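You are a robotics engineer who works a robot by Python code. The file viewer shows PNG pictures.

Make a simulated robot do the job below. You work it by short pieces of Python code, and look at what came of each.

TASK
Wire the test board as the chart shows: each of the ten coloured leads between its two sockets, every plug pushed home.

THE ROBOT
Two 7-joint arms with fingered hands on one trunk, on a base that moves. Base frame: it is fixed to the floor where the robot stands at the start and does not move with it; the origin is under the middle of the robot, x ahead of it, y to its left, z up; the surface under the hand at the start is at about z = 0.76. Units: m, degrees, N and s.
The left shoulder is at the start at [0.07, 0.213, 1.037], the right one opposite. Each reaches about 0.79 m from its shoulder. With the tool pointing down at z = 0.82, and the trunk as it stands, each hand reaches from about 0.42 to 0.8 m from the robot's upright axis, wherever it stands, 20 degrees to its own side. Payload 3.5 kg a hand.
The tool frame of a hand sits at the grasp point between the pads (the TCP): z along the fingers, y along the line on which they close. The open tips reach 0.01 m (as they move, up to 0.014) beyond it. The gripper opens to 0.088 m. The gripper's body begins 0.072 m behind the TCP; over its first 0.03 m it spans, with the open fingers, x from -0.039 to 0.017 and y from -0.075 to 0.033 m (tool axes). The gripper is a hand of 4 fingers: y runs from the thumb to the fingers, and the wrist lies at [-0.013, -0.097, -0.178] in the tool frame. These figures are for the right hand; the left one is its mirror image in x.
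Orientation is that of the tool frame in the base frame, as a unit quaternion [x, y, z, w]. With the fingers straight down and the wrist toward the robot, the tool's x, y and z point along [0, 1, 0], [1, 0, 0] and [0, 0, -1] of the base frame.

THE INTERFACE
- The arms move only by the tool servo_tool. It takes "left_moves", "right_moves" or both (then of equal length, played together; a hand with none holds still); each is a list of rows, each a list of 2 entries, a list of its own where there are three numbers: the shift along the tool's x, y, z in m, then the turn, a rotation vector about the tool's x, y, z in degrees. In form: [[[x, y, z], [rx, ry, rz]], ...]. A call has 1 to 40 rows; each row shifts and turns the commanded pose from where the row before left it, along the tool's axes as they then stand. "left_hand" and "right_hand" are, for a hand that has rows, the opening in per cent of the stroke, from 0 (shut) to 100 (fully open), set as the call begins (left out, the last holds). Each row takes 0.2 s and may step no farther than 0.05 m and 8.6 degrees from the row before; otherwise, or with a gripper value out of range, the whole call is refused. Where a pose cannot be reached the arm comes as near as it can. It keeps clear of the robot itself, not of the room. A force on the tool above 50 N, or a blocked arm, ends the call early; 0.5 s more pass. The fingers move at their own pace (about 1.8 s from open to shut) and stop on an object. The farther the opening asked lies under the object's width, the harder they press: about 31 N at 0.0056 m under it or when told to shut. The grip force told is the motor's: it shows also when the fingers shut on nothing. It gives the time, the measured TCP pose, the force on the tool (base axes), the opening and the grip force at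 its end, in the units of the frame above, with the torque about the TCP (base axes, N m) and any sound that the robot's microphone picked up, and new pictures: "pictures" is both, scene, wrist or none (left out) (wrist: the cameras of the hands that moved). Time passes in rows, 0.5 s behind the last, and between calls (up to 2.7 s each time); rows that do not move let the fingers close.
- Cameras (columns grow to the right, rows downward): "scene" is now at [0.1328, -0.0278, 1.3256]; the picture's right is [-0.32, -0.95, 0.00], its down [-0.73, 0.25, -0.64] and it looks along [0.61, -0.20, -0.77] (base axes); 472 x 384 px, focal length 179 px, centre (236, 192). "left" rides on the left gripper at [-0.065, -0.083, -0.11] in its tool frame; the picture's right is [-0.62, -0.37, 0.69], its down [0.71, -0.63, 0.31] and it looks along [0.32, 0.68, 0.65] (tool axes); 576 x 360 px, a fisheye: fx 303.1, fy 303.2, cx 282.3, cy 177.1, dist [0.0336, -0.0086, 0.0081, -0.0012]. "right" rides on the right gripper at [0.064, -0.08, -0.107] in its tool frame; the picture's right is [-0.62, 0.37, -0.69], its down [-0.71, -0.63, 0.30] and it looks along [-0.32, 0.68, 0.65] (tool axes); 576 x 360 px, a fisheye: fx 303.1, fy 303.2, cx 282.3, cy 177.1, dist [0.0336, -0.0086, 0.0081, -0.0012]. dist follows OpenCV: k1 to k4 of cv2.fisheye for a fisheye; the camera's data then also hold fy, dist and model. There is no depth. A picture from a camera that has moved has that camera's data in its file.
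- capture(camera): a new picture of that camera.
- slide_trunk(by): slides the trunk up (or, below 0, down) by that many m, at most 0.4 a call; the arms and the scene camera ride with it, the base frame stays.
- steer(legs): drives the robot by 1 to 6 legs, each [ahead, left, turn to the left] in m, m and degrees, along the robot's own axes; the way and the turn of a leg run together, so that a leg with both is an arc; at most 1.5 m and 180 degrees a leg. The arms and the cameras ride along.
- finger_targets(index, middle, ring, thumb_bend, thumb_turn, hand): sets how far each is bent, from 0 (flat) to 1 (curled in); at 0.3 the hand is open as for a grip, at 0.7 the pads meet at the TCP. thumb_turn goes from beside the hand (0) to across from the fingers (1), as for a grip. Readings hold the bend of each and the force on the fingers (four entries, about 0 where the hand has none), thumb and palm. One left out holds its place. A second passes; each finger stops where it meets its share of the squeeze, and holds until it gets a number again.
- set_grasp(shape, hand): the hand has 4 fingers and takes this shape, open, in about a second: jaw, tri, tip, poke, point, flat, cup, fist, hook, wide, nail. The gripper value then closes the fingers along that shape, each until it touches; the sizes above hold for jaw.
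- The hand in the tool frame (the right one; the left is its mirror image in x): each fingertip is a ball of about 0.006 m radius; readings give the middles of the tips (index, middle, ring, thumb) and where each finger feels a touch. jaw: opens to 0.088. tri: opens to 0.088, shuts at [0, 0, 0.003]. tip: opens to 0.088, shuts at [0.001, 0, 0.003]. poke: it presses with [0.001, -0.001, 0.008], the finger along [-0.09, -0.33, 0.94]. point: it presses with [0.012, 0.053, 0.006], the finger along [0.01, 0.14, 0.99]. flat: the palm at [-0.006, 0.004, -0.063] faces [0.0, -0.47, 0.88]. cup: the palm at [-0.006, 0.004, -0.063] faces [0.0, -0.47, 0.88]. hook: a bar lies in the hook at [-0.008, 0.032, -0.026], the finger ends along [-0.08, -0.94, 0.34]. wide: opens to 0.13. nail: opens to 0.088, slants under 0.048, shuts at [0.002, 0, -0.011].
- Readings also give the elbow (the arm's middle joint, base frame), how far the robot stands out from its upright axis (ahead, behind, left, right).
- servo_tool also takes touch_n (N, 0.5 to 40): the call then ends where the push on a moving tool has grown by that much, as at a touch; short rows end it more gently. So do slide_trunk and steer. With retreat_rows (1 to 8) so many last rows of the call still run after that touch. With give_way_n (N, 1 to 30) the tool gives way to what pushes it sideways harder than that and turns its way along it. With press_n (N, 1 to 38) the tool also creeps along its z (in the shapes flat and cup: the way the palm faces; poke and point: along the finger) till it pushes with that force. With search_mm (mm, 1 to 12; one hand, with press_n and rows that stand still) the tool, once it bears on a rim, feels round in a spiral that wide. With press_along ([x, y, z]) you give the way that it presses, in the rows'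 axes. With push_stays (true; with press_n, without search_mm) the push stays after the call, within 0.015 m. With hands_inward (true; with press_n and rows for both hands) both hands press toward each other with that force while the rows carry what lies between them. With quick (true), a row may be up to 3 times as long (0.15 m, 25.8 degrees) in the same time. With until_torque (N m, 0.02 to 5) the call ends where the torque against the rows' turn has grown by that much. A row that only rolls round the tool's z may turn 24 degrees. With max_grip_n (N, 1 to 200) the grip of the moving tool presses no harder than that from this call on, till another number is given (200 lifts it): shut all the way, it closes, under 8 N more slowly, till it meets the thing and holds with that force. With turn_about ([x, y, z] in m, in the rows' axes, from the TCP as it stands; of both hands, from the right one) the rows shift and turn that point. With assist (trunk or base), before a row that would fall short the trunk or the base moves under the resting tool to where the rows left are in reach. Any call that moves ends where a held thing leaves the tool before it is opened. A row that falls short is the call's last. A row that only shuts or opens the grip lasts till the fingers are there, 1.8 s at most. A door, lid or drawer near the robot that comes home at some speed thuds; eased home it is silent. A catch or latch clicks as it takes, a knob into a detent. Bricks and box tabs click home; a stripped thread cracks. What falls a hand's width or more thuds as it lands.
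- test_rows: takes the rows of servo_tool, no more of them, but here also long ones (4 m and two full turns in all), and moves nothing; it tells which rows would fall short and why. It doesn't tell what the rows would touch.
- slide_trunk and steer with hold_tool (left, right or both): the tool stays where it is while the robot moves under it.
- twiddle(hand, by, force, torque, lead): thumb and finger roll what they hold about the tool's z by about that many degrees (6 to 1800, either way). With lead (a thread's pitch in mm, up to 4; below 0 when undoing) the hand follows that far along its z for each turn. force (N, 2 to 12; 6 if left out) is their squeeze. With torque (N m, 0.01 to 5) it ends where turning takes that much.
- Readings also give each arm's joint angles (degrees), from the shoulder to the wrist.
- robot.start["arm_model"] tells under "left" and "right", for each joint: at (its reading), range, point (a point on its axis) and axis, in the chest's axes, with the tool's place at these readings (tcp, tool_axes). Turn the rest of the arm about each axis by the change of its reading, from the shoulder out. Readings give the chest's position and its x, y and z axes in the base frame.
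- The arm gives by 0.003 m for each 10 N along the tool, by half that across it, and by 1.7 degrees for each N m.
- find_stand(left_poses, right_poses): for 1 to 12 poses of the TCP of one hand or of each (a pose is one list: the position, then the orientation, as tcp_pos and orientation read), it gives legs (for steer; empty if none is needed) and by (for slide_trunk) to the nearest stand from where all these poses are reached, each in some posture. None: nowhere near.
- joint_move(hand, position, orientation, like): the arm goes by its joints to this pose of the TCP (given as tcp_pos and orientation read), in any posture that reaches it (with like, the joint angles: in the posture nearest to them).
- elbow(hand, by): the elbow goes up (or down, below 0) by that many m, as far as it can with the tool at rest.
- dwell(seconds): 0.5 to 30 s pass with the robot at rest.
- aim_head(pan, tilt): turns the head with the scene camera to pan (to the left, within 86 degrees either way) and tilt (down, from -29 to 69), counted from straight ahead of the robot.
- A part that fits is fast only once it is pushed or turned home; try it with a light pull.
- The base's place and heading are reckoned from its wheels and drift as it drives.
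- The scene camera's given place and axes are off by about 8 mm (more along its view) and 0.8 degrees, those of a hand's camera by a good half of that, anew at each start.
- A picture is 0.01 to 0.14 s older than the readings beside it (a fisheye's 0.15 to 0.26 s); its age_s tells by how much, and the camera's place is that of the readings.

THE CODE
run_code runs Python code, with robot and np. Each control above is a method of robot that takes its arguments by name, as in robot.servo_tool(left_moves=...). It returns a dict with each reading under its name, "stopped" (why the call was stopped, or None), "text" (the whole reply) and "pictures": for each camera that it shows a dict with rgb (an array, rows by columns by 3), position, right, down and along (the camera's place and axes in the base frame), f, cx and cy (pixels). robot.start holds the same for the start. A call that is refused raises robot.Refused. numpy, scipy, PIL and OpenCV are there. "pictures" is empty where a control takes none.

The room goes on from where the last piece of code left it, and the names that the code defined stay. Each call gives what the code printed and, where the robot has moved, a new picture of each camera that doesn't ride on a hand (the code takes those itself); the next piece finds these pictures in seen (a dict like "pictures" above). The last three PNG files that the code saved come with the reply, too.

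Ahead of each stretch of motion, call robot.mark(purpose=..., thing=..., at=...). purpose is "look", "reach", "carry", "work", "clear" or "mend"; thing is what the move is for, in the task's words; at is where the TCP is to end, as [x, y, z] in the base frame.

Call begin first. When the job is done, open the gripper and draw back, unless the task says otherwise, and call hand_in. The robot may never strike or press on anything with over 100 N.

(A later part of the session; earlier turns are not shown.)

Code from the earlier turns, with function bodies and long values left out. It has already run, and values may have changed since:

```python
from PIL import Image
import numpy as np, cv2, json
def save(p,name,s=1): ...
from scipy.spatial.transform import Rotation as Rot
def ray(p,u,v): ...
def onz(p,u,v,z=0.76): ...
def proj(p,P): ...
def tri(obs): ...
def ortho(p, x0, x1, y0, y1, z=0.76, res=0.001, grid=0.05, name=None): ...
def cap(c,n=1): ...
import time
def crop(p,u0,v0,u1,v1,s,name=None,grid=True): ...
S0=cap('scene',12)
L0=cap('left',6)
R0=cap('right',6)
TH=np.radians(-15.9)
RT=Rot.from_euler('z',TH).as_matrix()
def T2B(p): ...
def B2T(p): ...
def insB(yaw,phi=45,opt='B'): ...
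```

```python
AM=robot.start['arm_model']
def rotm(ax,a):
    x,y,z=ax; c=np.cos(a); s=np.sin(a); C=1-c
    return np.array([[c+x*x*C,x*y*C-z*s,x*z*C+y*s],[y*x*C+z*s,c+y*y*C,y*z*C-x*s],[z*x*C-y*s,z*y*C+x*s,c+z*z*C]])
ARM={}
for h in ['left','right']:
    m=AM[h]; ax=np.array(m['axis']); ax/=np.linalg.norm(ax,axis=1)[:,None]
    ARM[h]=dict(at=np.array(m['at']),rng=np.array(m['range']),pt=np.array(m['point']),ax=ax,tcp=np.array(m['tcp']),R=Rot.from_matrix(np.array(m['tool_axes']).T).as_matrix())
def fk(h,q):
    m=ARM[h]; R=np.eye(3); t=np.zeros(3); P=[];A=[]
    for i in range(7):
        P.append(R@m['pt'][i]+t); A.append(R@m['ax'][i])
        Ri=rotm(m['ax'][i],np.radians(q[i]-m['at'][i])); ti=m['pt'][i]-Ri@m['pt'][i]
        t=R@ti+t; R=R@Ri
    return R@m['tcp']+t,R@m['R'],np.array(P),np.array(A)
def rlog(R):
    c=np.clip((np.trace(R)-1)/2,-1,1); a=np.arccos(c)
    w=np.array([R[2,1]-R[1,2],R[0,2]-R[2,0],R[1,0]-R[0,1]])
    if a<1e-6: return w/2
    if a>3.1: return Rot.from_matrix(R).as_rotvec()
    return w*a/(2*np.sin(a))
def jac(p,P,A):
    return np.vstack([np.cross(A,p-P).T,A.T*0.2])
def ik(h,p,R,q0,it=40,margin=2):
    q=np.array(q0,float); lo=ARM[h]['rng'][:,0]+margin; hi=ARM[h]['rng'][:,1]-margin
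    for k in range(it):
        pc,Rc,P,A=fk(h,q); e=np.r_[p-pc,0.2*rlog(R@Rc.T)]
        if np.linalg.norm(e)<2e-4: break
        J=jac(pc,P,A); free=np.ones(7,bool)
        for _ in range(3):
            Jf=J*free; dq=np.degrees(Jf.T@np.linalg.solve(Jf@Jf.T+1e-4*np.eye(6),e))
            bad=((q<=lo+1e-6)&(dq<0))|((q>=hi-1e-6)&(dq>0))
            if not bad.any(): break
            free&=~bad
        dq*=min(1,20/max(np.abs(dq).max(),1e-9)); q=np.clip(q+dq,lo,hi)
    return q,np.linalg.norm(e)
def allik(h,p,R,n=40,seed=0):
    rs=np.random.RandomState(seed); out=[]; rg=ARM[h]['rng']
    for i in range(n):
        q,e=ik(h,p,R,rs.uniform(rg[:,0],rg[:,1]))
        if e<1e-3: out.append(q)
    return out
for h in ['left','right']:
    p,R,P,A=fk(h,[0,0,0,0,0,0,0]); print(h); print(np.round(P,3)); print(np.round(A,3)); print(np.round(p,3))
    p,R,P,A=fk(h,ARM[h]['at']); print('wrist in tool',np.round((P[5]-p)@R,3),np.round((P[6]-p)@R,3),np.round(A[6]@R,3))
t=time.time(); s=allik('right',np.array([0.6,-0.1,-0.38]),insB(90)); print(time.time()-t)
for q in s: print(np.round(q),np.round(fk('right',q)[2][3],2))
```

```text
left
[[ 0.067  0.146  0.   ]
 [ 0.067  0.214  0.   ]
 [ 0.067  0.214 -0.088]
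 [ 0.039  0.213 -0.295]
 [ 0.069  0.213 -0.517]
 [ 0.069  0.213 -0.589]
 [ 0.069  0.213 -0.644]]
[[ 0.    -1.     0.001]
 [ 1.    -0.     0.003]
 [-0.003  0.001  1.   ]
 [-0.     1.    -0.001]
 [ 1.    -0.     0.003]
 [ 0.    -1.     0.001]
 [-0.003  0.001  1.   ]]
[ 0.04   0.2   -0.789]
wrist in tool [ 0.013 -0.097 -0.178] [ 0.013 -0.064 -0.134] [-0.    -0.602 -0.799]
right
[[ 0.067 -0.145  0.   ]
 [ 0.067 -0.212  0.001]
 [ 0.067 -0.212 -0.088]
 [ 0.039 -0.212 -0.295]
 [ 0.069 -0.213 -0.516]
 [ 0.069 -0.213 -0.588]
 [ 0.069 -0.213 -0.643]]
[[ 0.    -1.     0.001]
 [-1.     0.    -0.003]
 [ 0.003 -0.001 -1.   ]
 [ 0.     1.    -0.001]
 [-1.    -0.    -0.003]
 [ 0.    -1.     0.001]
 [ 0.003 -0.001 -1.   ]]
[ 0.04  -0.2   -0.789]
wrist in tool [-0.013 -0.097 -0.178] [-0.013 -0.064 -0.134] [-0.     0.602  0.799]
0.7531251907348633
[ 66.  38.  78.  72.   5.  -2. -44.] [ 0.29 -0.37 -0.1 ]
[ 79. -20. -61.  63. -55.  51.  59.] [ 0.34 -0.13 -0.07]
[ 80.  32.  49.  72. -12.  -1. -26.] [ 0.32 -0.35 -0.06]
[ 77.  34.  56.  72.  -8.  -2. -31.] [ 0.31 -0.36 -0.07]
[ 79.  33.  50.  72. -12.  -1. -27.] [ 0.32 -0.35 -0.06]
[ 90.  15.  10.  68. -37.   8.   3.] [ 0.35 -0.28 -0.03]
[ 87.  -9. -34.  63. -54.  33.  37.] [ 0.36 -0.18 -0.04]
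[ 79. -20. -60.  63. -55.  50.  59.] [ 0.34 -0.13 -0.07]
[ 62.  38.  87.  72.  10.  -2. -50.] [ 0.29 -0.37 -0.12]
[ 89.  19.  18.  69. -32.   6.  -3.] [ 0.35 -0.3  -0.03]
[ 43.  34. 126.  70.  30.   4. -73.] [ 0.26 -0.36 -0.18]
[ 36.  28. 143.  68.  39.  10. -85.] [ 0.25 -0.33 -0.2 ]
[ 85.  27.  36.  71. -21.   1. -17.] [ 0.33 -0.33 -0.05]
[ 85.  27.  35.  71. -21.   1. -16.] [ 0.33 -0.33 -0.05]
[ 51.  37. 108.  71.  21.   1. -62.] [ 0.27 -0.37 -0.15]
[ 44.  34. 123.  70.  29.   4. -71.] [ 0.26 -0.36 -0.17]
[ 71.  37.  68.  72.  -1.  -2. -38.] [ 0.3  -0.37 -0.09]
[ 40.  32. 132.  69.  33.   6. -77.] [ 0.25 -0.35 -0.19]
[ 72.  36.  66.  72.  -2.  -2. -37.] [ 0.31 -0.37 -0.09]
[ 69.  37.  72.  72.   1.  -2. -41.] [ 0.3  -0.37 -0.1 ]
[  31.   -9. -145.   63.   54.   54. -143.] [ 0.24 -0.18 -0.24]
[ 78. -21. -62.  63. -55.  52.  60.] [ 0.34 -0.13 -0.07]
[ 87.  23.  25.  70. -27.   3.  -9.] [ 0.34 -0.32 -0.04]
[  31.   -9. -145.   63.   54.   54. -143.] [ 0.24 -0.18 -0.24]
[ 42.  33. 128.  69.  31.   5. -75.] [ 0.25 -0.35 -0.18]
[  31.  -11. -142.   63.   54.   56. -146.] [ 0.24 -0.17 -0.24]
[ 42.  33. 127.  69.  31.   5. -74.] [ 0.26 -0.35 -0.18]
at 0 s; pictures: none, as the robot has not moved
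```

```python
def onplaneT(p,u,v,axis,val):
    d=B2T(ray(p,u,v)); o=B2T(p['position']); return o+d*(val-o[axis])/d[axis]
print(onplaneT(S0,141.5,152,1,0.247),onplaneT(S0,298.7,147.7,1,-0.183))
print('stand',B2T(onz(L0,569/2,342/2)),B2T(onz(L0,540/2,208/2)),B2T(onz(S0,57,170.5)))
c0=B2T(onz(L0,569/2,342/2)); print(onplaneT(L0,324/2,108/2,1,c0[1]))
ZT=0.755
def d_tri(u,z,tri_):
    # 2D distance to a convex polygon (0 inside)
    P=np.stack([u,z],-1); d=np.full(u.shape,1e9); inside=np.ones(u.shape,bool); n=len(tri_)
    for i in range(n):
        a=np.array(tri_[i]); b=np.array(tri_[(i+1)%n]); ab=b-a
        t=np.clip((P-a)@ab/(ab@ab),0,1); d=np.minimum(d,np.linalg.norm(P-a-t[...,None]*ab,axis=-1))
        inside&=(ab[0]*(P[...,1]-a[1])-ab[1]*(P[...,0]-a[0]))>=0
    return np.where(inside,-d,d)
WEDGES={'chart':([(0.38,0.75),(0.60,0.75),(0.60,0.975)],(-0.188,0.25)),'sheet':([(0.79,0.75),(0.99,0.75),(0.99,1.0)],(0.38,0.80))}
def obst(P):
    out={}
    for n,(t_,(v0,v1)) in WEDGES.items():
        d=d_tri(P[:,0],P[:,2],t_); dv=np.maximum(v0-P[:,1],P[:,1]-v1)
        out[n]=np.where((d>0)&(dv>0),np.hypot(d,dv),np.maximum(d,dv))
    out['rwall']=P[:,1]+0.445; out['bwall']=0.985-P[:,0]
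    return out
def seg(a,b,r0,r1,n=6):
    t=np.linspace(0,1,n)[:,None]; return np.c_[a+(b-a)*t,r0+(r1-r0)*t]
def handballs(h):
    b=np.vstack([seg(np.array([-0.013,-0.064,-0.134]),np.array([-0.01,-0.035,-0.095]),0.036,0.032,3),
      seg(np.array([-0.01,-0.035,-0.095]),np.array([-0.01,0.025,-0.055]),0.03,0.03,4),
      np.array([[0.064,-0.08,-0.107,0.02],[0.04,-0.08,-0.125,0.015]]),
      seg(np.array([0,-0.03,-0.06]),np.array([0,-0.025,-0.015]),0.02,0.012,3),
      seg(np.array([0.005,0.03,-0.04]),np.array([0.005,0.02,-0.01]),0.012,0.01,2)])
    if h=='left': b[:,0]*=-1
    return b
HB={h:handballs(h) for h in ['left','right']}
def balls(h,q,C,Rc):
    p,R,P,A=fk(h,q)
    b=np.vstack([seg(P[1],P[3],0.06,0.055),seg(P[3],P[4],0.055,0.04,8),seg(P[4],P[5],0.04,0.038,3),seg(P[5],P[6],0.038,0.036,2),np.c_[HB[h][:,:3]@R.T+p,HB[h][:,3]]])
    b[:,:3]=b[:,:3]@Rc.T+C; return b
def clear(h,q,C,Rc):
    b=balls(h,q,C,Rc); o=obst(b[:,:3]); return {k:float((v-b[:,3]).min()) for k,v in o.items()}
def Rz(d): return rotm([0,0,1],np.radians(d))
def family(h,P,R,C,Rc,n=16):
    s=allik(h,Rc.T@(np.array(P)-C),Rc.T@R,n); out=[]
    for q in s:
        c=clear(h,q,C,Rc); out.append((min(c.values()),min(c,key=c.get),q,Rc@fk(h,q)[2][3]+C))
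    return sorted(out,key=lambda t:-t[3][2])
for st in [(0.20,0.13,1.15),(0.22,0.13,1.22),(0.24,0.13,1.22),(0.22,0.13,1.27)]:
    print(st)
    for P,yaw in [((0.765,0.15,0.795),110),((0.765,-0.1,0.795),110),((0.825,0.165,0.795),90),((0.825,-0.11,0.795),90),((0.893,0.14,0.795),70),((0.893,-0.1,0.795),70)]:
        f=family('right',P,insB(yaw),np.array(st),Rz(0))
        print('  ',P,[(round(e[2],2),round(c,3)) for c,n,q,e in f[::3]], np.round(f[0][2]) if f else None)
```

```text
[0.54238579 0.247      1.02037168] [ 0.53615285 -0.183       1.02369366]
stand [0.78475487 0.37147646 0.76      ] [0.96658852 0.36727715 0.76      ] [0.77165274 0.79535935 0.76      ]
[0.93153854 0.37147646 1.01898995]
(0.2, 0.13, 1.15)
   (0.765, 0.15, 0.795) [(np.float64(1.13), 0.014), (np.float64(1.12), 0.009), (np.float64(1.1), 0.001), (np.float64(1.01), -0.034)] [ 91.   7.  20.  66. -33.  -5.  -6.]
   (0.765, -0.1, 0.795) [(np.float64(1.1), 0.044), (np.float64(1.08), 0.037), (np.float64(1.06), 0.043), (np.float64(0.98), -0.046)] [ 81.  42.  42.  57. -23. -41. -32.]
   (0.825, 0.165, 0.795) [(np.float64(1.13), 0.03), (np.float64(1.11), 0.01), (np.float64(1.08), -0.002), (np.float64(1.01), -0.038)] [ 92. -21. -21.  59. -34.  25.  50.]
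   (0.825, -0.11, 0.795) [(np.float64(1.1), 0.029), (np.float64(1.08), 0.032), (np.float64(1.07), 0.032), (np.float64(1.01), 0.029)] [ 85.  28.   9.  48. -47. -12.   7.]
   (0.893, 0.14, 0.795) [(np.float64(1.11), 0.023), (np.float64(1.07), 0.001), (np.float64(1.04), -0.018)] [ 88. -21. -17.  49. -11.  17.  68.]
   (0.893, -0.1, 0.795) [(np.float64(1.11), 0.011), (np.float64(1.08), 0.001), (np.float64(1.01), -0.046), (np.float64(0.98), -0.055)] [ 86.  22.  14.  48. -27.   1.  18.]
(0.22, 0.13, 1.22)
   (0.765, 0.15, 0.795) [(np.float64(1.14), 0.017), (np.float64(1.13), 0.013), (np.float64(1.12), 0.007), (np.float64(1.05), -0.022)] [ 78.   7.  21.  57. -34.  -4. -10.]
   (0.765, -0.1, 0.795) [(np.float64(1.11), 0.037), (np.float64(1.1), 0.038), (np.float64(1.09), 0.04), (np.float64(1.06), 0.024)] [ 67.  38.  51.  45. -24. -43. -37.]
   (0.825, 0.165, 0.795) [(np.float64(1.14), 0.037), (np.float64(1.12), 0.015), (np.float64(1.1), 0.005), (np.float64(1.04), -0.024)] [ 79. -20. -24.  50. -31.  28.  51.]
   (0.825, -0.11, 0.795) [(np.float64(1.1), 0.027), (np.float64(1.1), 0.026), (np.float64(1.08), 0.027), (np.float64(1.07), 0.016)] [ 65.  38.  58.  46. -17. -27. -32.]
   (0.893, 0.14, 0.795) [(np.float64(1.12), 0.028), (np.float64(1.09), 0.01), (np.float64(1.04), -0.026)] [ 75. -20. -22.  37.  -8.  19.  70.]
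   (0.893, -0.1, 0.795) [(np.float64(1.11), 0.009), (np.float64(1.1), 0.002), (np.float64(1.06), -0.013), (np.float64(1.03), -0.034)] [ 71.  21.  22.  35. -28.  -0.  14.]
(0.24, 0.13, 1.22)
   (0.765, 0.15, 0.795) [(np.float64(1.15), 0.028), (np.float64(1.14), 0.024), (np.float64(1.12), 0.016), (np.float64(1.04), -0.023)] [ 80.   8.  21.  64. -34.  -0. -13.]
   (0.765, -0.1, 0.795) [(np.float64(1.12), 0.047), (np.float64(1.11), 0.047), (np.float64(1.1), 0.048), (np.float64(1.07), 0.03)] [ 70.  42.  45.  54. -27. -38. -37.]
   (0.825, 0.165, 0.795) [(np.float64(1.16), 0.048), (np.float64(1.13), 0.027), (np.float64(1.1), 0.014), (np.float64(1.04), -0.023)] [ 83. -20. -20.  59. -32.  31.  45.]
   (0.825, -0.11, 0.795) [(np.float64(1.12), 0.039), (np.float64(1.11), 0.037), (np.float64(1.1), 0.036), (np.float64(1.08), 0.036)] [ 74.  31.  17.  46. -46. -10.  -2.]
   (0.893, 0.14, 0.795) [(np.float64(1.14), 0.046), (np.float64(1.1), 0.025), (np.float64(1.08), 0.01)] [ 80. -21. -16.  49.  -8.  25.  66.]
   (0.893, -0.1, 0.795) [(np.float64(1.13), 0.03), (np.float64(1.11), 0.017), (np.float64(1.06), -0.002), (np.float64(1.02), -0.044)] [ 76.  23.  16.  46. -31.   7.  14.]
(0.22, 0.13, 1.27)
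   (0.765, 0.15, 0.795) [(np.float64(1.12), 0.001), (np.float64(1.12), -0.0), (np.float64(1.11), -0.002), (np.float64(1.08), -0.006)] [ 65.   5.  28.  37. -33. -13. -12.]
   (0.765, -0.1, 0.795) [(np.float64(1.1), 0.014), (np.float64(1.1), 0.011), (np.float64(1.09), 0.006), (np.float64(1.09), -0.001)] [ 53.  27.  81.  20.   8. -56. -69.]
   (0.825, 0.165, 0.795) [(np.float64(1.12), 0.023), (np.float64(1.11), 0.002), (np.float64(1.1), -0.001), (np.float64(1.08), -0.012)] [ 63. -19. -43.  29. -24.  27.  70.]
   (0.825, -0.11, 0.795) [(np.float64(1.1), -0.001), (np.float64(1.1), 0.002), (np.float64(1.09), -0.007), (np.float64(1.09), -0.009)] [ 52.  10. -89.  11.  -9.  56. 116.]
   (0.893, 0.14, 0.795) [] None
   (0.893, -0.1, 0.795) [] None
at 0 s; pictures: none, as the robot has not moved
```

```python
def planeT(p,a,b):
    n=np.cross(B2T(ray(p,*a)),B2T(ray(p,*b))); n/=np.linalg.norm(n); return n,n@B2T(p['position'])
n1,d1=planeT(S0,(141.5,152),(298.7,147.7)); n2,d2=planeT(L0,(243.5,214),(373,122))
for v in [0.25,0.1]:
    print(np.linalg.solve(np.array([n1,n2,[0,1,0]]),[d1,d2,v]))
def fs(P,R):
    r=robot.find_stand(right_poses=[list(T2B(P))+list(Rot.from_matrix(RT@R).as_quat())])
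    if r['legs'] is None: return None
    if not r['legs']: return 'here',r['by']
    return np.round(B2T([r['legs'][0][0],r['legs'][0][1],0])[:2],3),r['legs'],r['by']
Rd=np.array([[0,1,0],[1,0,0],[0,0,-1.]])
for P in [(0.2,-1.0,0.9),(0.2,-1.15,0.9),(0.2,-1.3,0.9),(1.0,0.3,0.9),(1.1,0.3,0.9),(1.15,0.3,0.9),(1.2,0.3,0.9),(1.1,0.0,1.1),(1.2,0.0,1.1),(1.3,0.0,1.1)]:
    print(P,fs(P,Rd if P[0]>0.5 else Rz(-90)@Rd))
```

```text
[0.55044821 0.25       1.01432065]
[0.54923136 0.1        1.01475978]
(0.2, -1.0, 0.9) (array([ 0.113, -0.124]), [[0.075, -0.15, 0.0], [0.0, 0.0, -30.0]], 0.0)
(0.2, -1.15, 0.9) None
(0.2, -1.3, 0.9) None
(1.0, 0.3, 0.9) (array([0.278, 0.391]), [[0.375, 0.3, 0.0], [0.0, 0.0, 15.0]], 0.0)
(1.1, 0.3, 0.9) (array([0.299, 0.319]), [[0.375, 0.225, 0.0], [0.0, 0.0, 30.0]], 0.0)
(1.15, 0.3, 0.9) (array([0.299, 0.319]), [[0.375, 0.225, 0.0], [0.0, 0.0, 30.0]], 0.0)
(1.2, 0.3, 0.9) None
(1.1, 0.0, 1.1) (array([0.361, 0.103]), [[0.375, 0.0, 0.0]], 0.2)
(1.2, 0.0, 1.1) None
(1.3, 0.0, 1.1) None
at 0 s; pictures: scene
```

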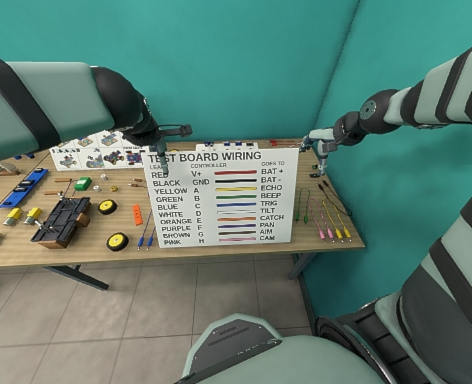

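```python
WEDGES['chart']=([(0.38,0.75),(0.555,0.75),(0.555,1.023),(0.538,1.023)],(-0.188,0.25))
WEDGES['sheet']=([(0.785,0.75),(0.97,0.75),(0.94,1.025)],(0.37,0.80))
def grasp(pdeg,phi=45,opt='B',h='right'):
    a=np.array([np.cos(np.radians(pdeg)),np.sin(np.radians(pdeg)),0]); d=np.array([0,0,-1.]); f=np.radians(phi)
    z=np.sin(f)*a+np.cos(f)*d; x=(-np.cos(f)*a+np.sin(f)*d)*(1 if opt=='B' else -1)*(1 if h=='right' else -1)
    return np.column_stack([x,np.cross(z,x),z])
tests=[((0.765,0.15,0.795),insB(100)),((0.765,-0.1,0.795),insB(100)),((0.825,0.165,0.795),insB(90)),((0.825,-0.11,0.795),insB(90)),((0.893,0.14,0.795),insB(80)),((0.893,-0.1,0.795),insB(80)),
 ((0.41,-0.36,0.765),grasp(180)),((0.48,-0.25,0.765),grasp(165,opt='A')),((0.92,-0.22,0.765),grasp(90,opt='A')),((0.8,-0.15,0.765),grasp(-90))]
for st,hd in [((0.28,0.1,1.15),0),((0.28,0.1,1.22),0),((0.28,0.1,1.2),15),((0.26,0.1,1.2),25),((0.28,0.0,1.2),15)]:
    print(st,hd)
    for P,R in tests:
        f=family('right',P,R,np.array(st),Rz(hd),14)
        print('  ',P,' '.join('%.2f/%.2f:%.3f%s'%(e[2],e[1],c,n[0]) for c,n,q,e in f[::3]), np.round(f[0][2]) if f else None)
```

```text
(0.28, 0.1, 1.15) 0
   (0.765, 0.15, 0.795) 1.18/-0.01:0.072c 1.11/-0.20:0.043c 1.05/-0.24:-0.000c [102. -21.  -9.  93. -48.  37.  17.]
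   (0.765, -0.1, 0.795) 1.17/-0.26:0.077c 1.14/-0.18:0.064c 1.10/-0.36:0.027r 0.93/-0.03:-0.083c [100.  30.  -5.  89. -55.  -0. -20.]
   (0.825, 0.165, 0.795) 1.18/-0.01:0.081c 1.15/-0.12:0.071c 1.09/-0.19:0.021c 0.97/-0.20:-0.049c [101. -21.  -3.  84. -29.  35.  34.]
   (0.825, -0.11, 0.795) 1.16/-0.26:0.080c 1.13/-0.15:0.057c 1.09/-0.35:0.042r 0.97/-0.03:-0.053c [ 98.  30.   0.  82. -48.   4.  -9.]
   (0.893, 0.14, 0.795) 1.16/-0.01:0.045b 1.12/-0.14:0.045b 1.08/-0.17:0.018c 0.99/-0.19:-0.056c [ 98. -21.  -7.  72. -19.  30.  50.]
   (0.893, -0.1, 0.795) 1.15/-0.23:0.045b 1.11/-0.30:0.045b 1.08/-0.31:0.045b 1.05/-0.04:-0.009c [ 95.  25.   7.  72. -37.   9.   4.]
   (0.41, -0.36, 0.765) 1.06/-0.03:-0.027c [ 75. -20. -53. 120. -17.  -7.  79.]
   (0.48, -0.25, 0.765) 1.16/-0.32:0.008r 1.14/-0.38:0.008r 1.10/-0.28:-0.017r [ 99.  44. -20.  90. -41. -58. -87.]
   (0.92, -0.22, 0.765)  None
   (0.8, -0.15, 0.765) 1.16/-0.00:0.054c 1.11/-0.14:0.044c 0.98/-0.26:-0.018c [ 98. -21.   3.  90.  51.  16.  10.]
(0.28, 0.1, 1.22) 0
   (0.765, 0.15, 0.795) 1.18/-0.02:0.073c 1.16/-0.14:0.063c 1.12/-0.19:0.041c 1.02/-0.22:-0.041c [ 88. -20. -13.  79. -45.  38.  19.]
   (0.765, -0.1, 0.795) 1.17/-0.26:0.074c 1.14/-0.33:0.057r 1.13/-0.17:0.060c 1.02/-0.05:-0.054c [ 84.  31.   3.  74. -55.  -1. -19.]
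   (0.825, 0.165, 0.795) 1.18/-0.01:0.080c 1.14/-0.12:0.070c 1.10/-0.16:0.041c 1.01/-0.18:-0.063c [ 87. -21.  -8.  70. -27.  35.  36.]
   (0.825, -0.11, 0.795) 1.16/-0.25:0.075c 1.14/-0.17:0.069c 1.13/-0.32:0.073c 1.05/-0.05:-0.013c [ 82.  30.   9.  66. -48.   2.  -9.]
   (0.893, 0.14, 0.795) 1.16/-0.01:0.045b 1.10/-0.14:0.045b 1.09/-0.15:0.032c 0.99/-0.12:-0.066c [ 83. -20. -12.  56. -17.  29.  52.]
   (0.893, -0.1, 0.795) 1.14/-0.20:0.045b 1.12/-0.27:0.045b 1.11/-0.28:0.045b 1.06/-0.28:0.038c [ 80.  18.  -0.  53. -44.  13.  16.]
   (0.41, -0.36, 0.765) 1.14/-0.31:0.005c 1.07/-0.03:-0.032c [76. 45. 30. 99. 78. 10. 47.]
   (0.48, -0.25, 0.765) 1.16/-0.36:0.020c 1.15/-0.32:0.004r 1.11/-0.29:-0.022r [  79.   58.   25.   78.   16.  -61. -121.]
   (0.92, -0.22, 0.765)  None
   (0.8, -0.15, 0.765) 1.16/-0.01:0.050c 1.06/-0.22:-0.012c 1.03/-0.24:-0.034c [ 83. -21.  -2.  75.  51.  16.   8.]
(0.28, 0.1, 1.2) 15
   (0.765, 0.15, 0.795) 1.17/-0.11:0.095c 1.14/-0.17:0.081c 1.10/-0.22:0.049c [ 89.  21.  14.  98. -41.  32. -19.]
   (0.765, -0.1, 0.795) 1.17/-0.30:0.087c 1.16/-0.32:0.065r 1.14/-0.34:0.047r 0.98/0.01:-0.056c [ 90.  61.   9.  91. -46.  -7. -37.]
   (0.825, 0.165, 0.795) 1.18/0.07:0.103c 1.14/-0.14:0.086c 1.12/-0.17:0.070c 1.09/-0.19:0.049c [ 92. -19. -23.  89. -36.  52.  45.]
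   (0.825, -0.11, 0.795) 1.16/-0.29:0.093c 1.16/-0.31:0.080r 1.13/-0.33:0.061r 1.00/-0.00:-0.035c [ 86.  61.  19.  85. -40.  -3. -29.]
   (0.893, 0.14, 0.795) 1.17/0.07:0.045b 1.15/-0.13:0.045b 1.12/-0.16:0.045b [ 89. -20. -28.  80. -21.  47.  68.]
   (0.893, -0.1, 0.795) 1.16/-0.19:0.045b 1.14/-0.28:0.045b 1.11/-0.31:0.045b 0.95/-0.08:-0.056c [ 88.  35.  -9.  72. -53.  20.   6.]
   (0.41, -0.36, 0.765) 1.14/-0.32:0.014c 1.00/-0.01:-0.034c [ 71.  69.  33. 108.  77.  18.  48.]
   (0.48, -0.25, 0.765) 1.17/-0.35:0.020c 1.15/-0.31:0.007r 1.11/-0.28:-0.014r [  89.   78.    9.   86.   10.  -59. -124.]
   (0.92, -0.22, 0.765)  None
   (0.8, -0.15, 0.765) 1.14/-0.11:0.084c 1.02/-0.22:-0.019c [82. 22. 37. 88. 78. 47. -2.]
(0.26, 0.1, 1.2) 25
   (0.765, 0.15, 0.795) 1.18/-0.01:0.100c 1.14/-0.17:0.083c 1.13/-0.19:0.074c 1.08/-0.23:0.028c [ 91.  14. -11.  99. -61.  42.  -8.]
   (0.765, -0.1, 0.795) 1.17/-0.29:0.079c 1.15/-0.19:0.086c 1.03/-0.30:0.058c 0.99/0.02:-0.042c [ 89.  76.  11.  90. -44. -12. -40.]
   (0.825, 0.165, 0.795) 1.17/-0.09:0.105b 1.16/0.13:0.086c 1.11/-0.18:0.064c [ 90.  31.  17.  94. -33.  36.  -7.]
   (0.825, -0.11, 0.795) 1.15/-0.30:0.082c 1.14/-0.16:0.084c 1.00/0.01:-0.030c 0.94/-0.17:-0.061c [ 60.  81.  56.  86. -28. -10. -39.]
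   (0.893, 0.14, 0.795) 1.17/0.09:0.045b 1.16/-0.11:0.046b 1.11/-0.17:0.045b 0.93/0.02:-0.085c [ 89. -10. -31.  84. -25.  51.  66.]
   (0.893, -0.1, 0.795) 1.16/-0.25:0.045b 1.13/-0.11:0.045b 1.04/0.01:0.007c 0.94/-0.09:-0.059c [ 83.  66.  23.  77. -38.   4. -16.]
   (0.41, -0.36, 0.765) 1.15/-0.29:0.013c 1.02/-0.24:0.030r 0.97/-0.19:0.030r [ 73.  76.  23. 107.  66.  16.  46.]
   (0.48, -0.25, 0.765) 1.17/-0.33:0.020c 1.16/-0.31:0.018r 1.13/-0.29:-0.001r [  79.   88.   15.   83.    6.  -63. -124.]
   (0.92, -0.22, 0.765)  None
   (0.8, -0.15, 0.765) 1.15/-0.09:0.091c 1.04/-0.25:-0.001c [83. 32. 32. 92. 75. 47.  2.]
(0.28, 0.0, 1.2) 15
   (0.765, 0.15, 0.795) 1.19/-0.02:0.085c 1.11/-0.22:0.067c 1.09/-0.23:0.058c [ 94. -21.  -9.  90. -32.  48.  33.]
   (0.765, -0.1, 0.795) 1.17/-0.32:0.075r 1.16/-0.38:0.009r 1.13/-0.41:-0.022r 0.96/-0.07:-0.078c [ 91.  41.   2.  98. -54.  13. -31.]
   (0.825, 0.165, 0.795) 1.19/-0.02:0.093c 1.10/-0.19:0.058c 1.06/-0.22:0.030c [ 93. -21.  -5.  80. -13.  42.  51.]
   (0.825, -0.11, 0.795) 1.17/-0.33:0.063r 1.15/-0.37:0.017r 1.12/-0.40:-0.009r [ 89.  45.  12.  92. -43.  16. -23.]
   (0.893, 0.14, 0.795) 1.17/-0.02:0.045b 1.11/-0.17:0.045b 1.08/-0.20:0.042c [ 90. -20. -10.  69.  -5.  35.  65.]
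   (0.893, -0.1, 0.795) 1.18/-0.25:0.045b 1.16/-0.13:0.045b 1.11/-0.06:0.045b [ 91.  28.   2.  81. -40.  27.   5.]
   (0.41, -0.36, 0.765) 1.11/-0.35:0.001c 1.07/-0.05:-0.022c [ 70.  50.  34. 118.  76.   9.  72.]
   (0.48, -0.25, 0.765) 1.16/-0.45:-0.058r 1.14/-0.46:-0.070r 1.11/-0.46:-0.071r [  78.   79.   31.  102.   18.  -42. -119.]
   (0.92, -0.22, 0.765) 1.09/-0.35:0.010b 1.08/-0.36:0.010b 1.07/-0.29:0.010b 1.03/-0.18:-0.004c [ 61.  51.  54.  47. -29. -22. -22.]
   (0.8, -0.15, 0.765) 1.16/-0.02:0.057c 1.02/-0.24:0.005c 1.01/-0.29:0.028c [ 88. -19.   4.  84.  59.   9.  20.]
at 0 s; pictures: none, as the robot has not moved
```

```python
def brief(r,hs=('right',)):
    print('t',r['time_s'],'stopped',r['stopped'],'base',r['robot x, y, heading'],'chest',r['chest position'])
    for h in hs:
        print(h,'T',np.round(B2T(r[h+'_tcp_pos']),4),'F',r[h+'_contact_force'],'w',r[h+'_grip_width'],'gf',r[h+'_finger_force'],'q',r[h+'_joint angles'],'elbT',np.round(B2T(r[h+'_elbow']),3))
robot.mark(purpose='reach',thing='red lead (step up to the test board)',at=[0.735,-0.324,1.163])
r=robot.slide_trunk(by=0.17); brief(r,('left','right'))
S1=cap('scene',4)
r=robot.steer(legs=[[0.29,0.02,0]]); brief(r,('left','right')); print(r['text'])
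S2=cap('scene',10);L2=cap('left',4);R2=cap('right',4)
save(S2,'a.png',3);save(L2,'b.png',2);save(R2,'c.png',2)
```

```text
t 2.6 stopped None base [-0.0013, 0.0015, 0.0] chest [0.0032, -0.0008, 1.2043]
left T [0.5297 0.1915 1.1769] F [-0.2, 0.3, -0.5] w 0.0877 gf 0.0 q [148.3, 1.8, 43.7, 88.8, 44.8, -22.1, -2.9] elbT [0.178 0.259 1.446]
right T [ 0.5221 -0.2094  1.1634] F [-0.2, 1.0, 0.8] w 0.0874 gf 0.0 q [170.2, -3.0, -39.0, 120.6, -30.8, -18.1, -16.8] elbT [ 0.198 -0.168  1.494]
t 5.6 stopped None base [0.3046, 0.0199, 0.2] chest [0.3074, 0.0186, 1.2038]
left T [0.8152 0.2916 1.1771] F [0.5, -0.6, -0.2] w 0.0877 gf 0.1 q [148.5, 1.8, 43.8, 88.9, 44.9, -22.2, -2.9] elbT [0.464 0.364 1.446]
right T [ 0.8076 -0.1073  1.1628] F [-0.1, 0.2, 0.6] w 0.0874 gf 0.1 q [170.3, -3.0, -39.0, 120.6, -30.9, -18.2, -16.8] elbT [ 0.479 -0.066  1.493]
time_s: 5.6
left_tcp_pos: [0.8639, 0.0571, 1.1771]
left_orientation: [0.708, 0.706, 0.001, -0.001]
left_contact_force: [0.5, -0.6, -0.2]
left_torque: [0.03, 0.01, 0.01]
left_grip_width: 0.0877
left_finger_force: 0.1
left_shape: jaw
left_bend: [0.3, 0.3, 0.3, 0.3, 0.97]
left_finger forces: [0.0, 0.0, 0.0, 0.0, 0.0, 0.0]
left_fingertips: [[-0.0047, 0.049, 0.0018], [0.0092, 0.0495, 0.0025], [0.0224, 0.05, -0.0005], [0.0007, -0.0502, 0.0011]]
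left_joint angles: [148.5, 1.8, 43.8, 88.9, 44.9, -22.2, -2.9]
left_elbow: [0.5459, 0.2231, 1.4462]
right_tcp_pos: [0.7473, -0.3244, 1.1628]
right_orientation: [0.707, 0.707, 0.0, -0.001]
right_contact_force: [-0.1, 0.2, 0.6]
right_torque: [0.03, 0.0, 0.01]
right_grip_width: 0.0874
right_finger_force: 0.1
right_shape: jaw
right_bend: [0.3, 0.3, 0.3, 0.3, 0.97]
right_finger forces: [0.1, 0.1, 0.0, 0.0, 0.0, 0.0]
right_fingertips: [[0.0056, 0.0492, 0.0016], [-0.009, 0.0496, 0.0033], [-0.0235, 0.0505, 0.0004], [0.0002, -0.0495, 0.001]]
right_joint angles: [170.3, -3.0, -39.0, 120.6, -30.9, -18.2, -16.8]
right_elbow: [0.4426, -0.1943, 1.4931]
trunk travel left (down, up): [-0.767, 0.073]
robot x, y, heading: [0.3046, 0.0199, 0.2]
stands out: [0.625, 0.265, 0.279, 0.401]
chest position: [0.3074, 0.0186, 1.2038]
chest axes: [[1.0, -0.0013, -0.0027], [0.0013, 1.0, 0.0008], [0.0026, -0.0008, 1.0]]
head pan, tilt: [-18.7, 50.1]
at 6 s; pictures: scene, a.png, b.png, c.png
```

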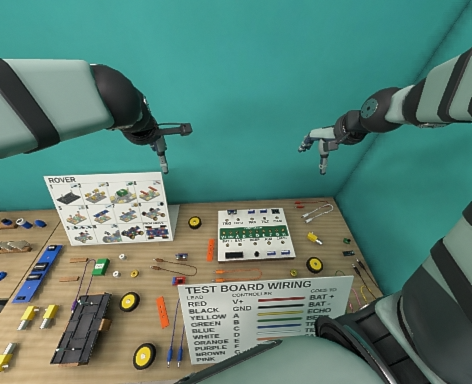

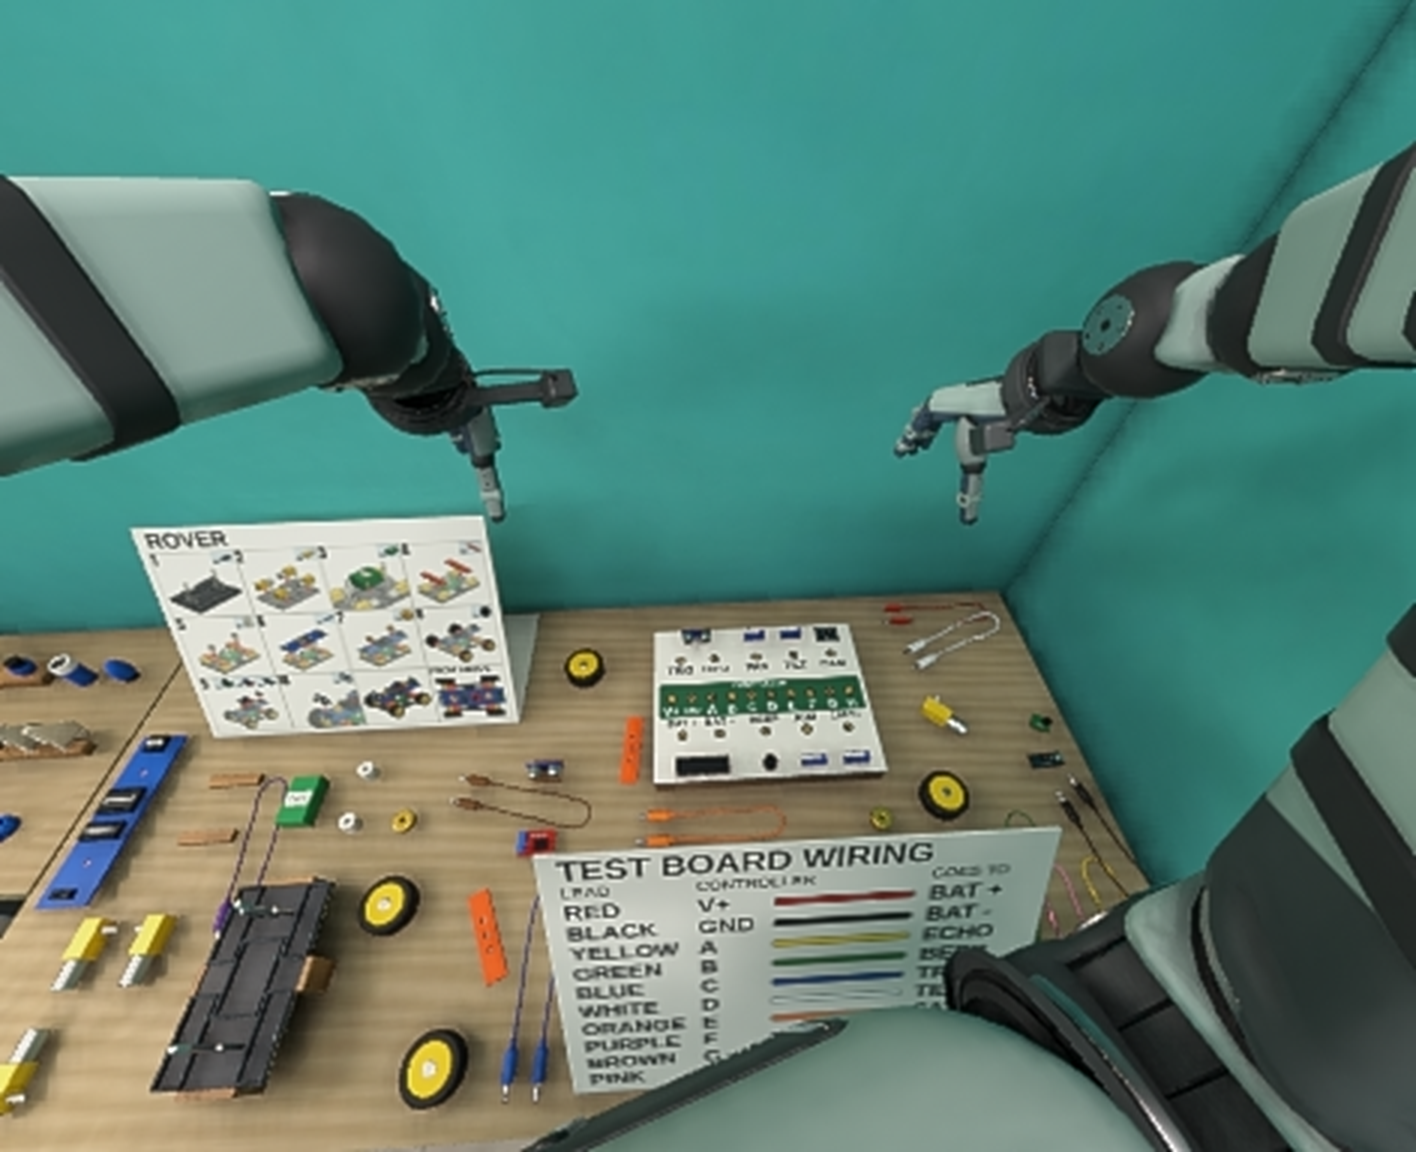

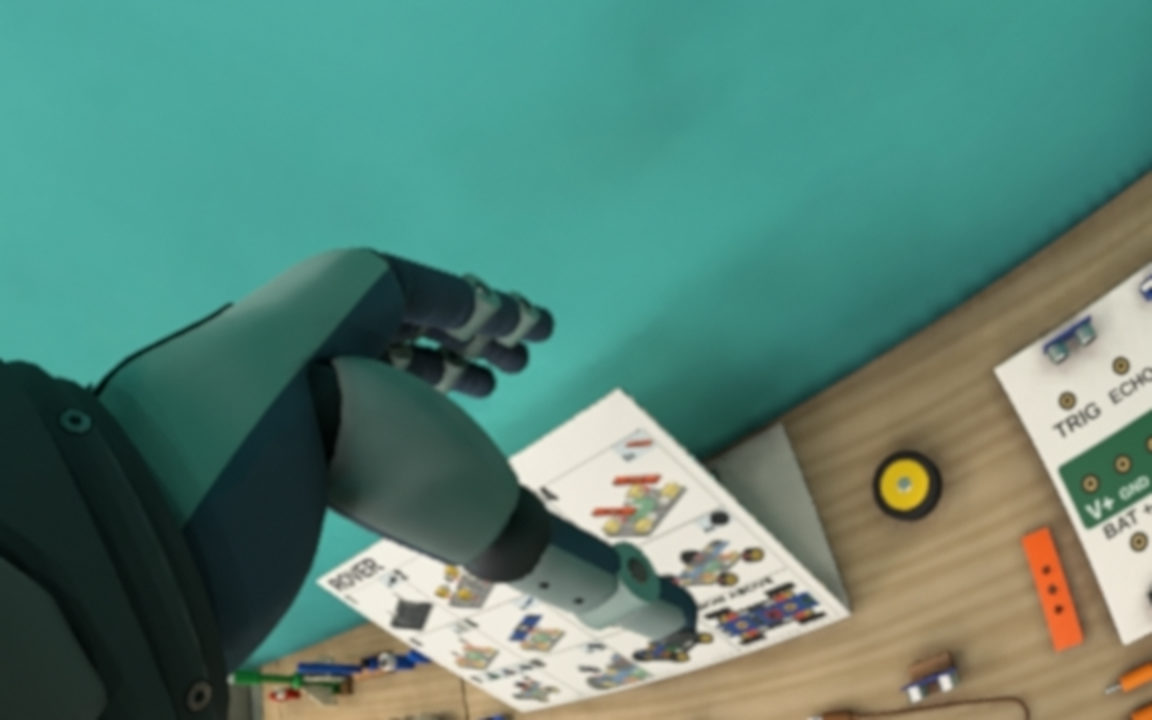

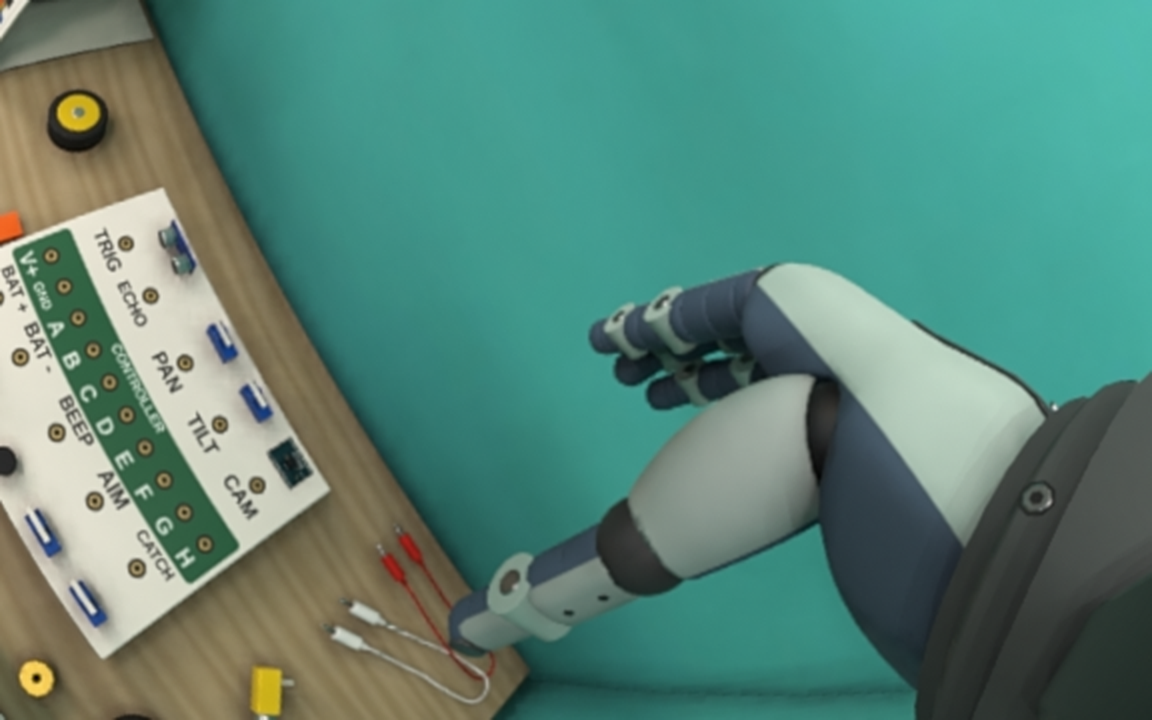

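```python
def toT(p):
    q=dict(p)
    for k in ['position','right','down','along']: q[k]=B2T(p[k])
    return q
ortho(toT(S2),0.33,1.02,-0.48,0.9,z=0.76,res=0.001,name='a.png')
crop(S2,205,195,345,285,10,'b.png')
crop(R2,0,85,270,360,4,'c.png')
```

```text
at 6 s; pictures: a.png, b.png, c.png
```

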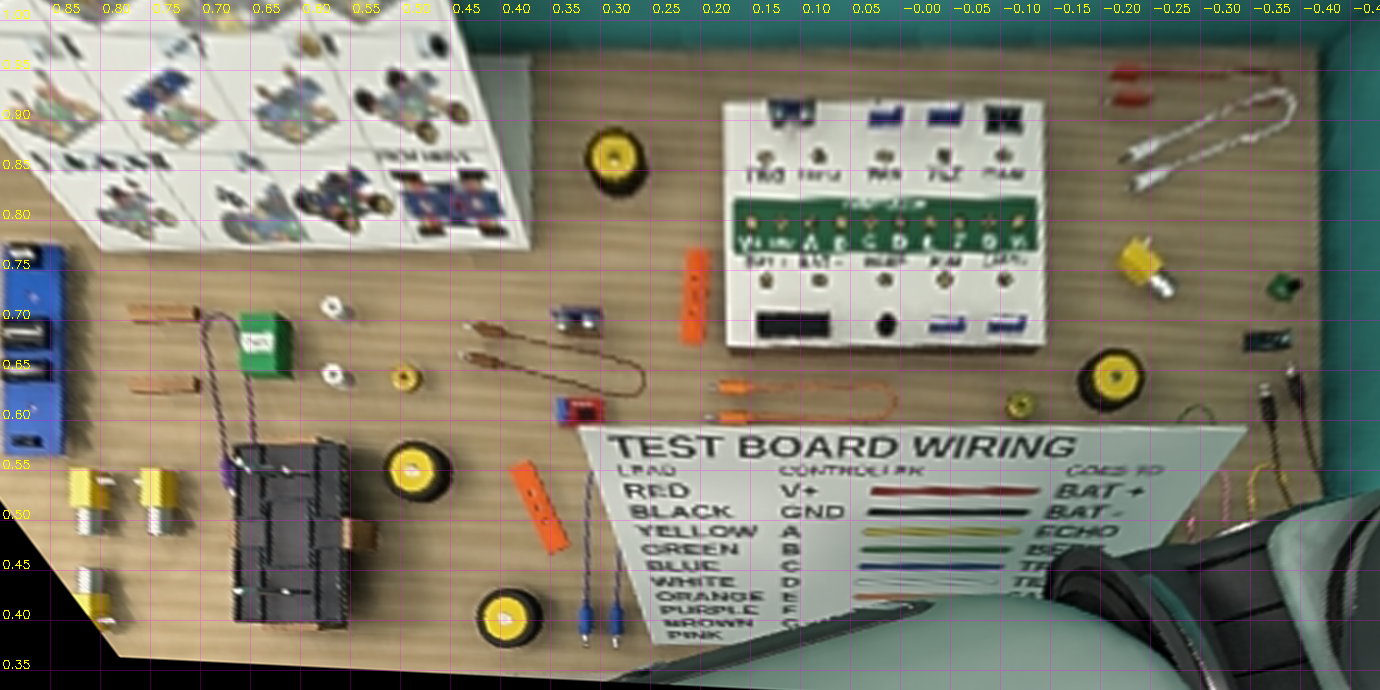

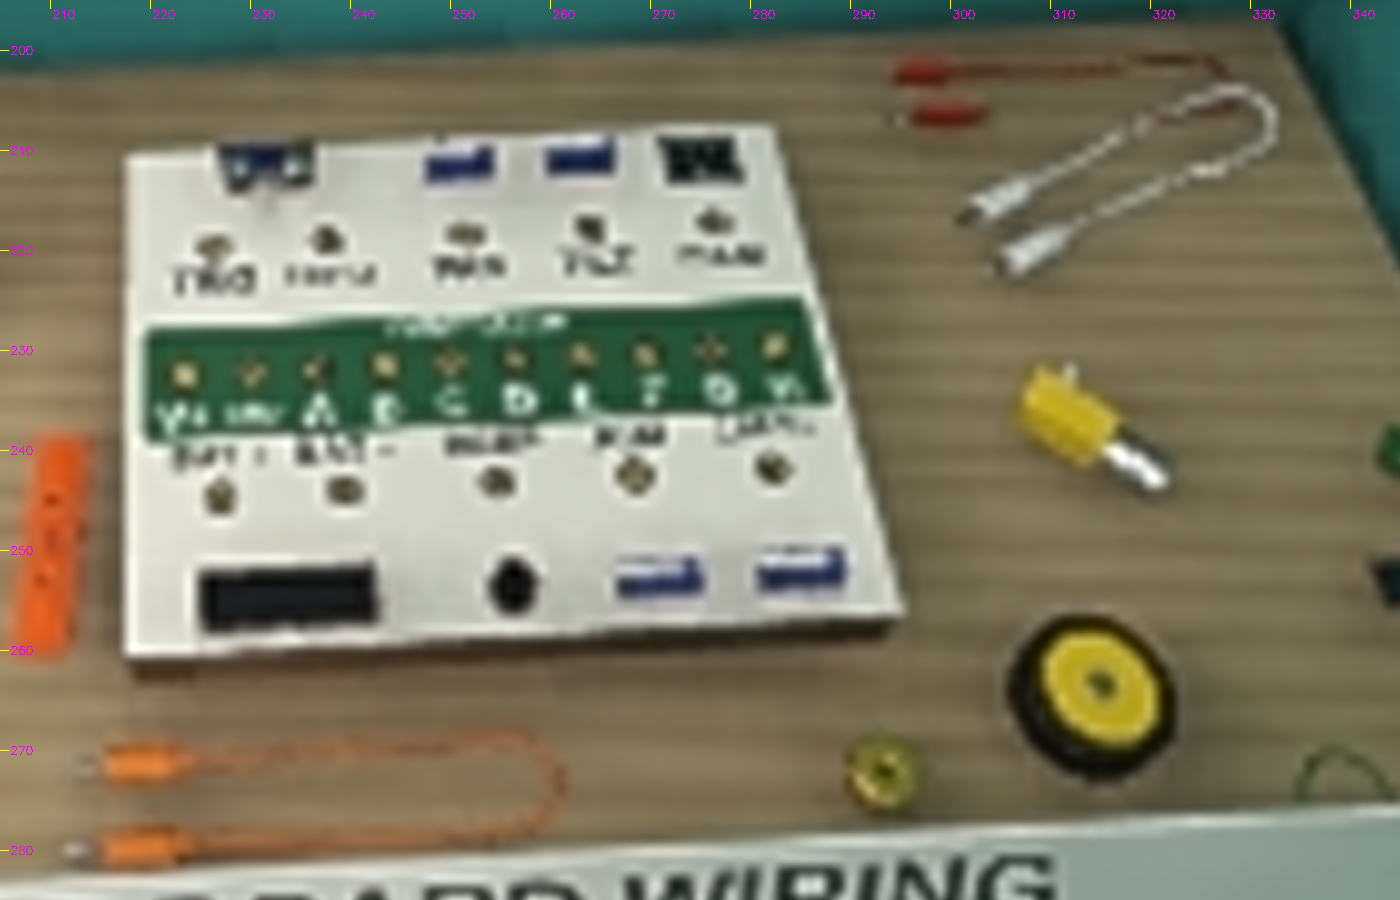

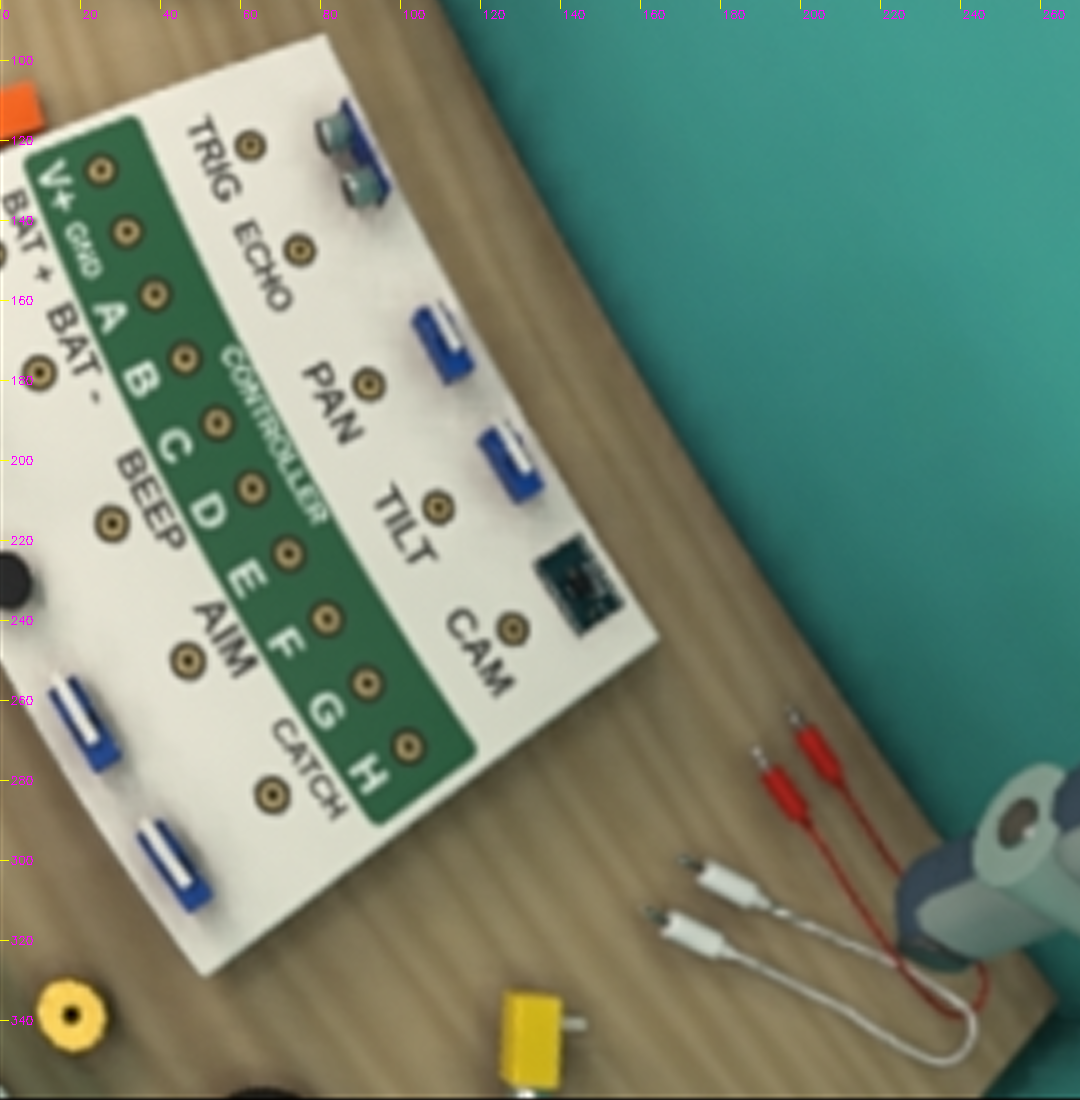

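```python
robot.mark(purpose='reach',thing='red lead',at=[0.747,-0.324,1.163])
r=robot.set_grasp(shape='nail',hand='right')
for k in ['right_grip_width','right_bend','right_fingertips','right_tcp_pos']: print(k,r[k])
S=cap('scene',8);R=cap('right',4)
crop(S,285,100,365,190,11,'a.png'); save(R,'b.png',2)
```

```text
right_grip_width 0.0858
right_bend [0.31, 0.92, 0.92, 0.33, 0.97]
right_fingertips [[-0.0001, 0.0488, 0.0025], [-0.0067, -0.003, -0.0385], [-0.0216, -0.0054, -0.042], [0.0002, -0.0495, 0.001]]
right_tcp_pos [0.7473, -0.3244, 1.1628]
at 7 s; pictures: scene, a.png, b.png
```

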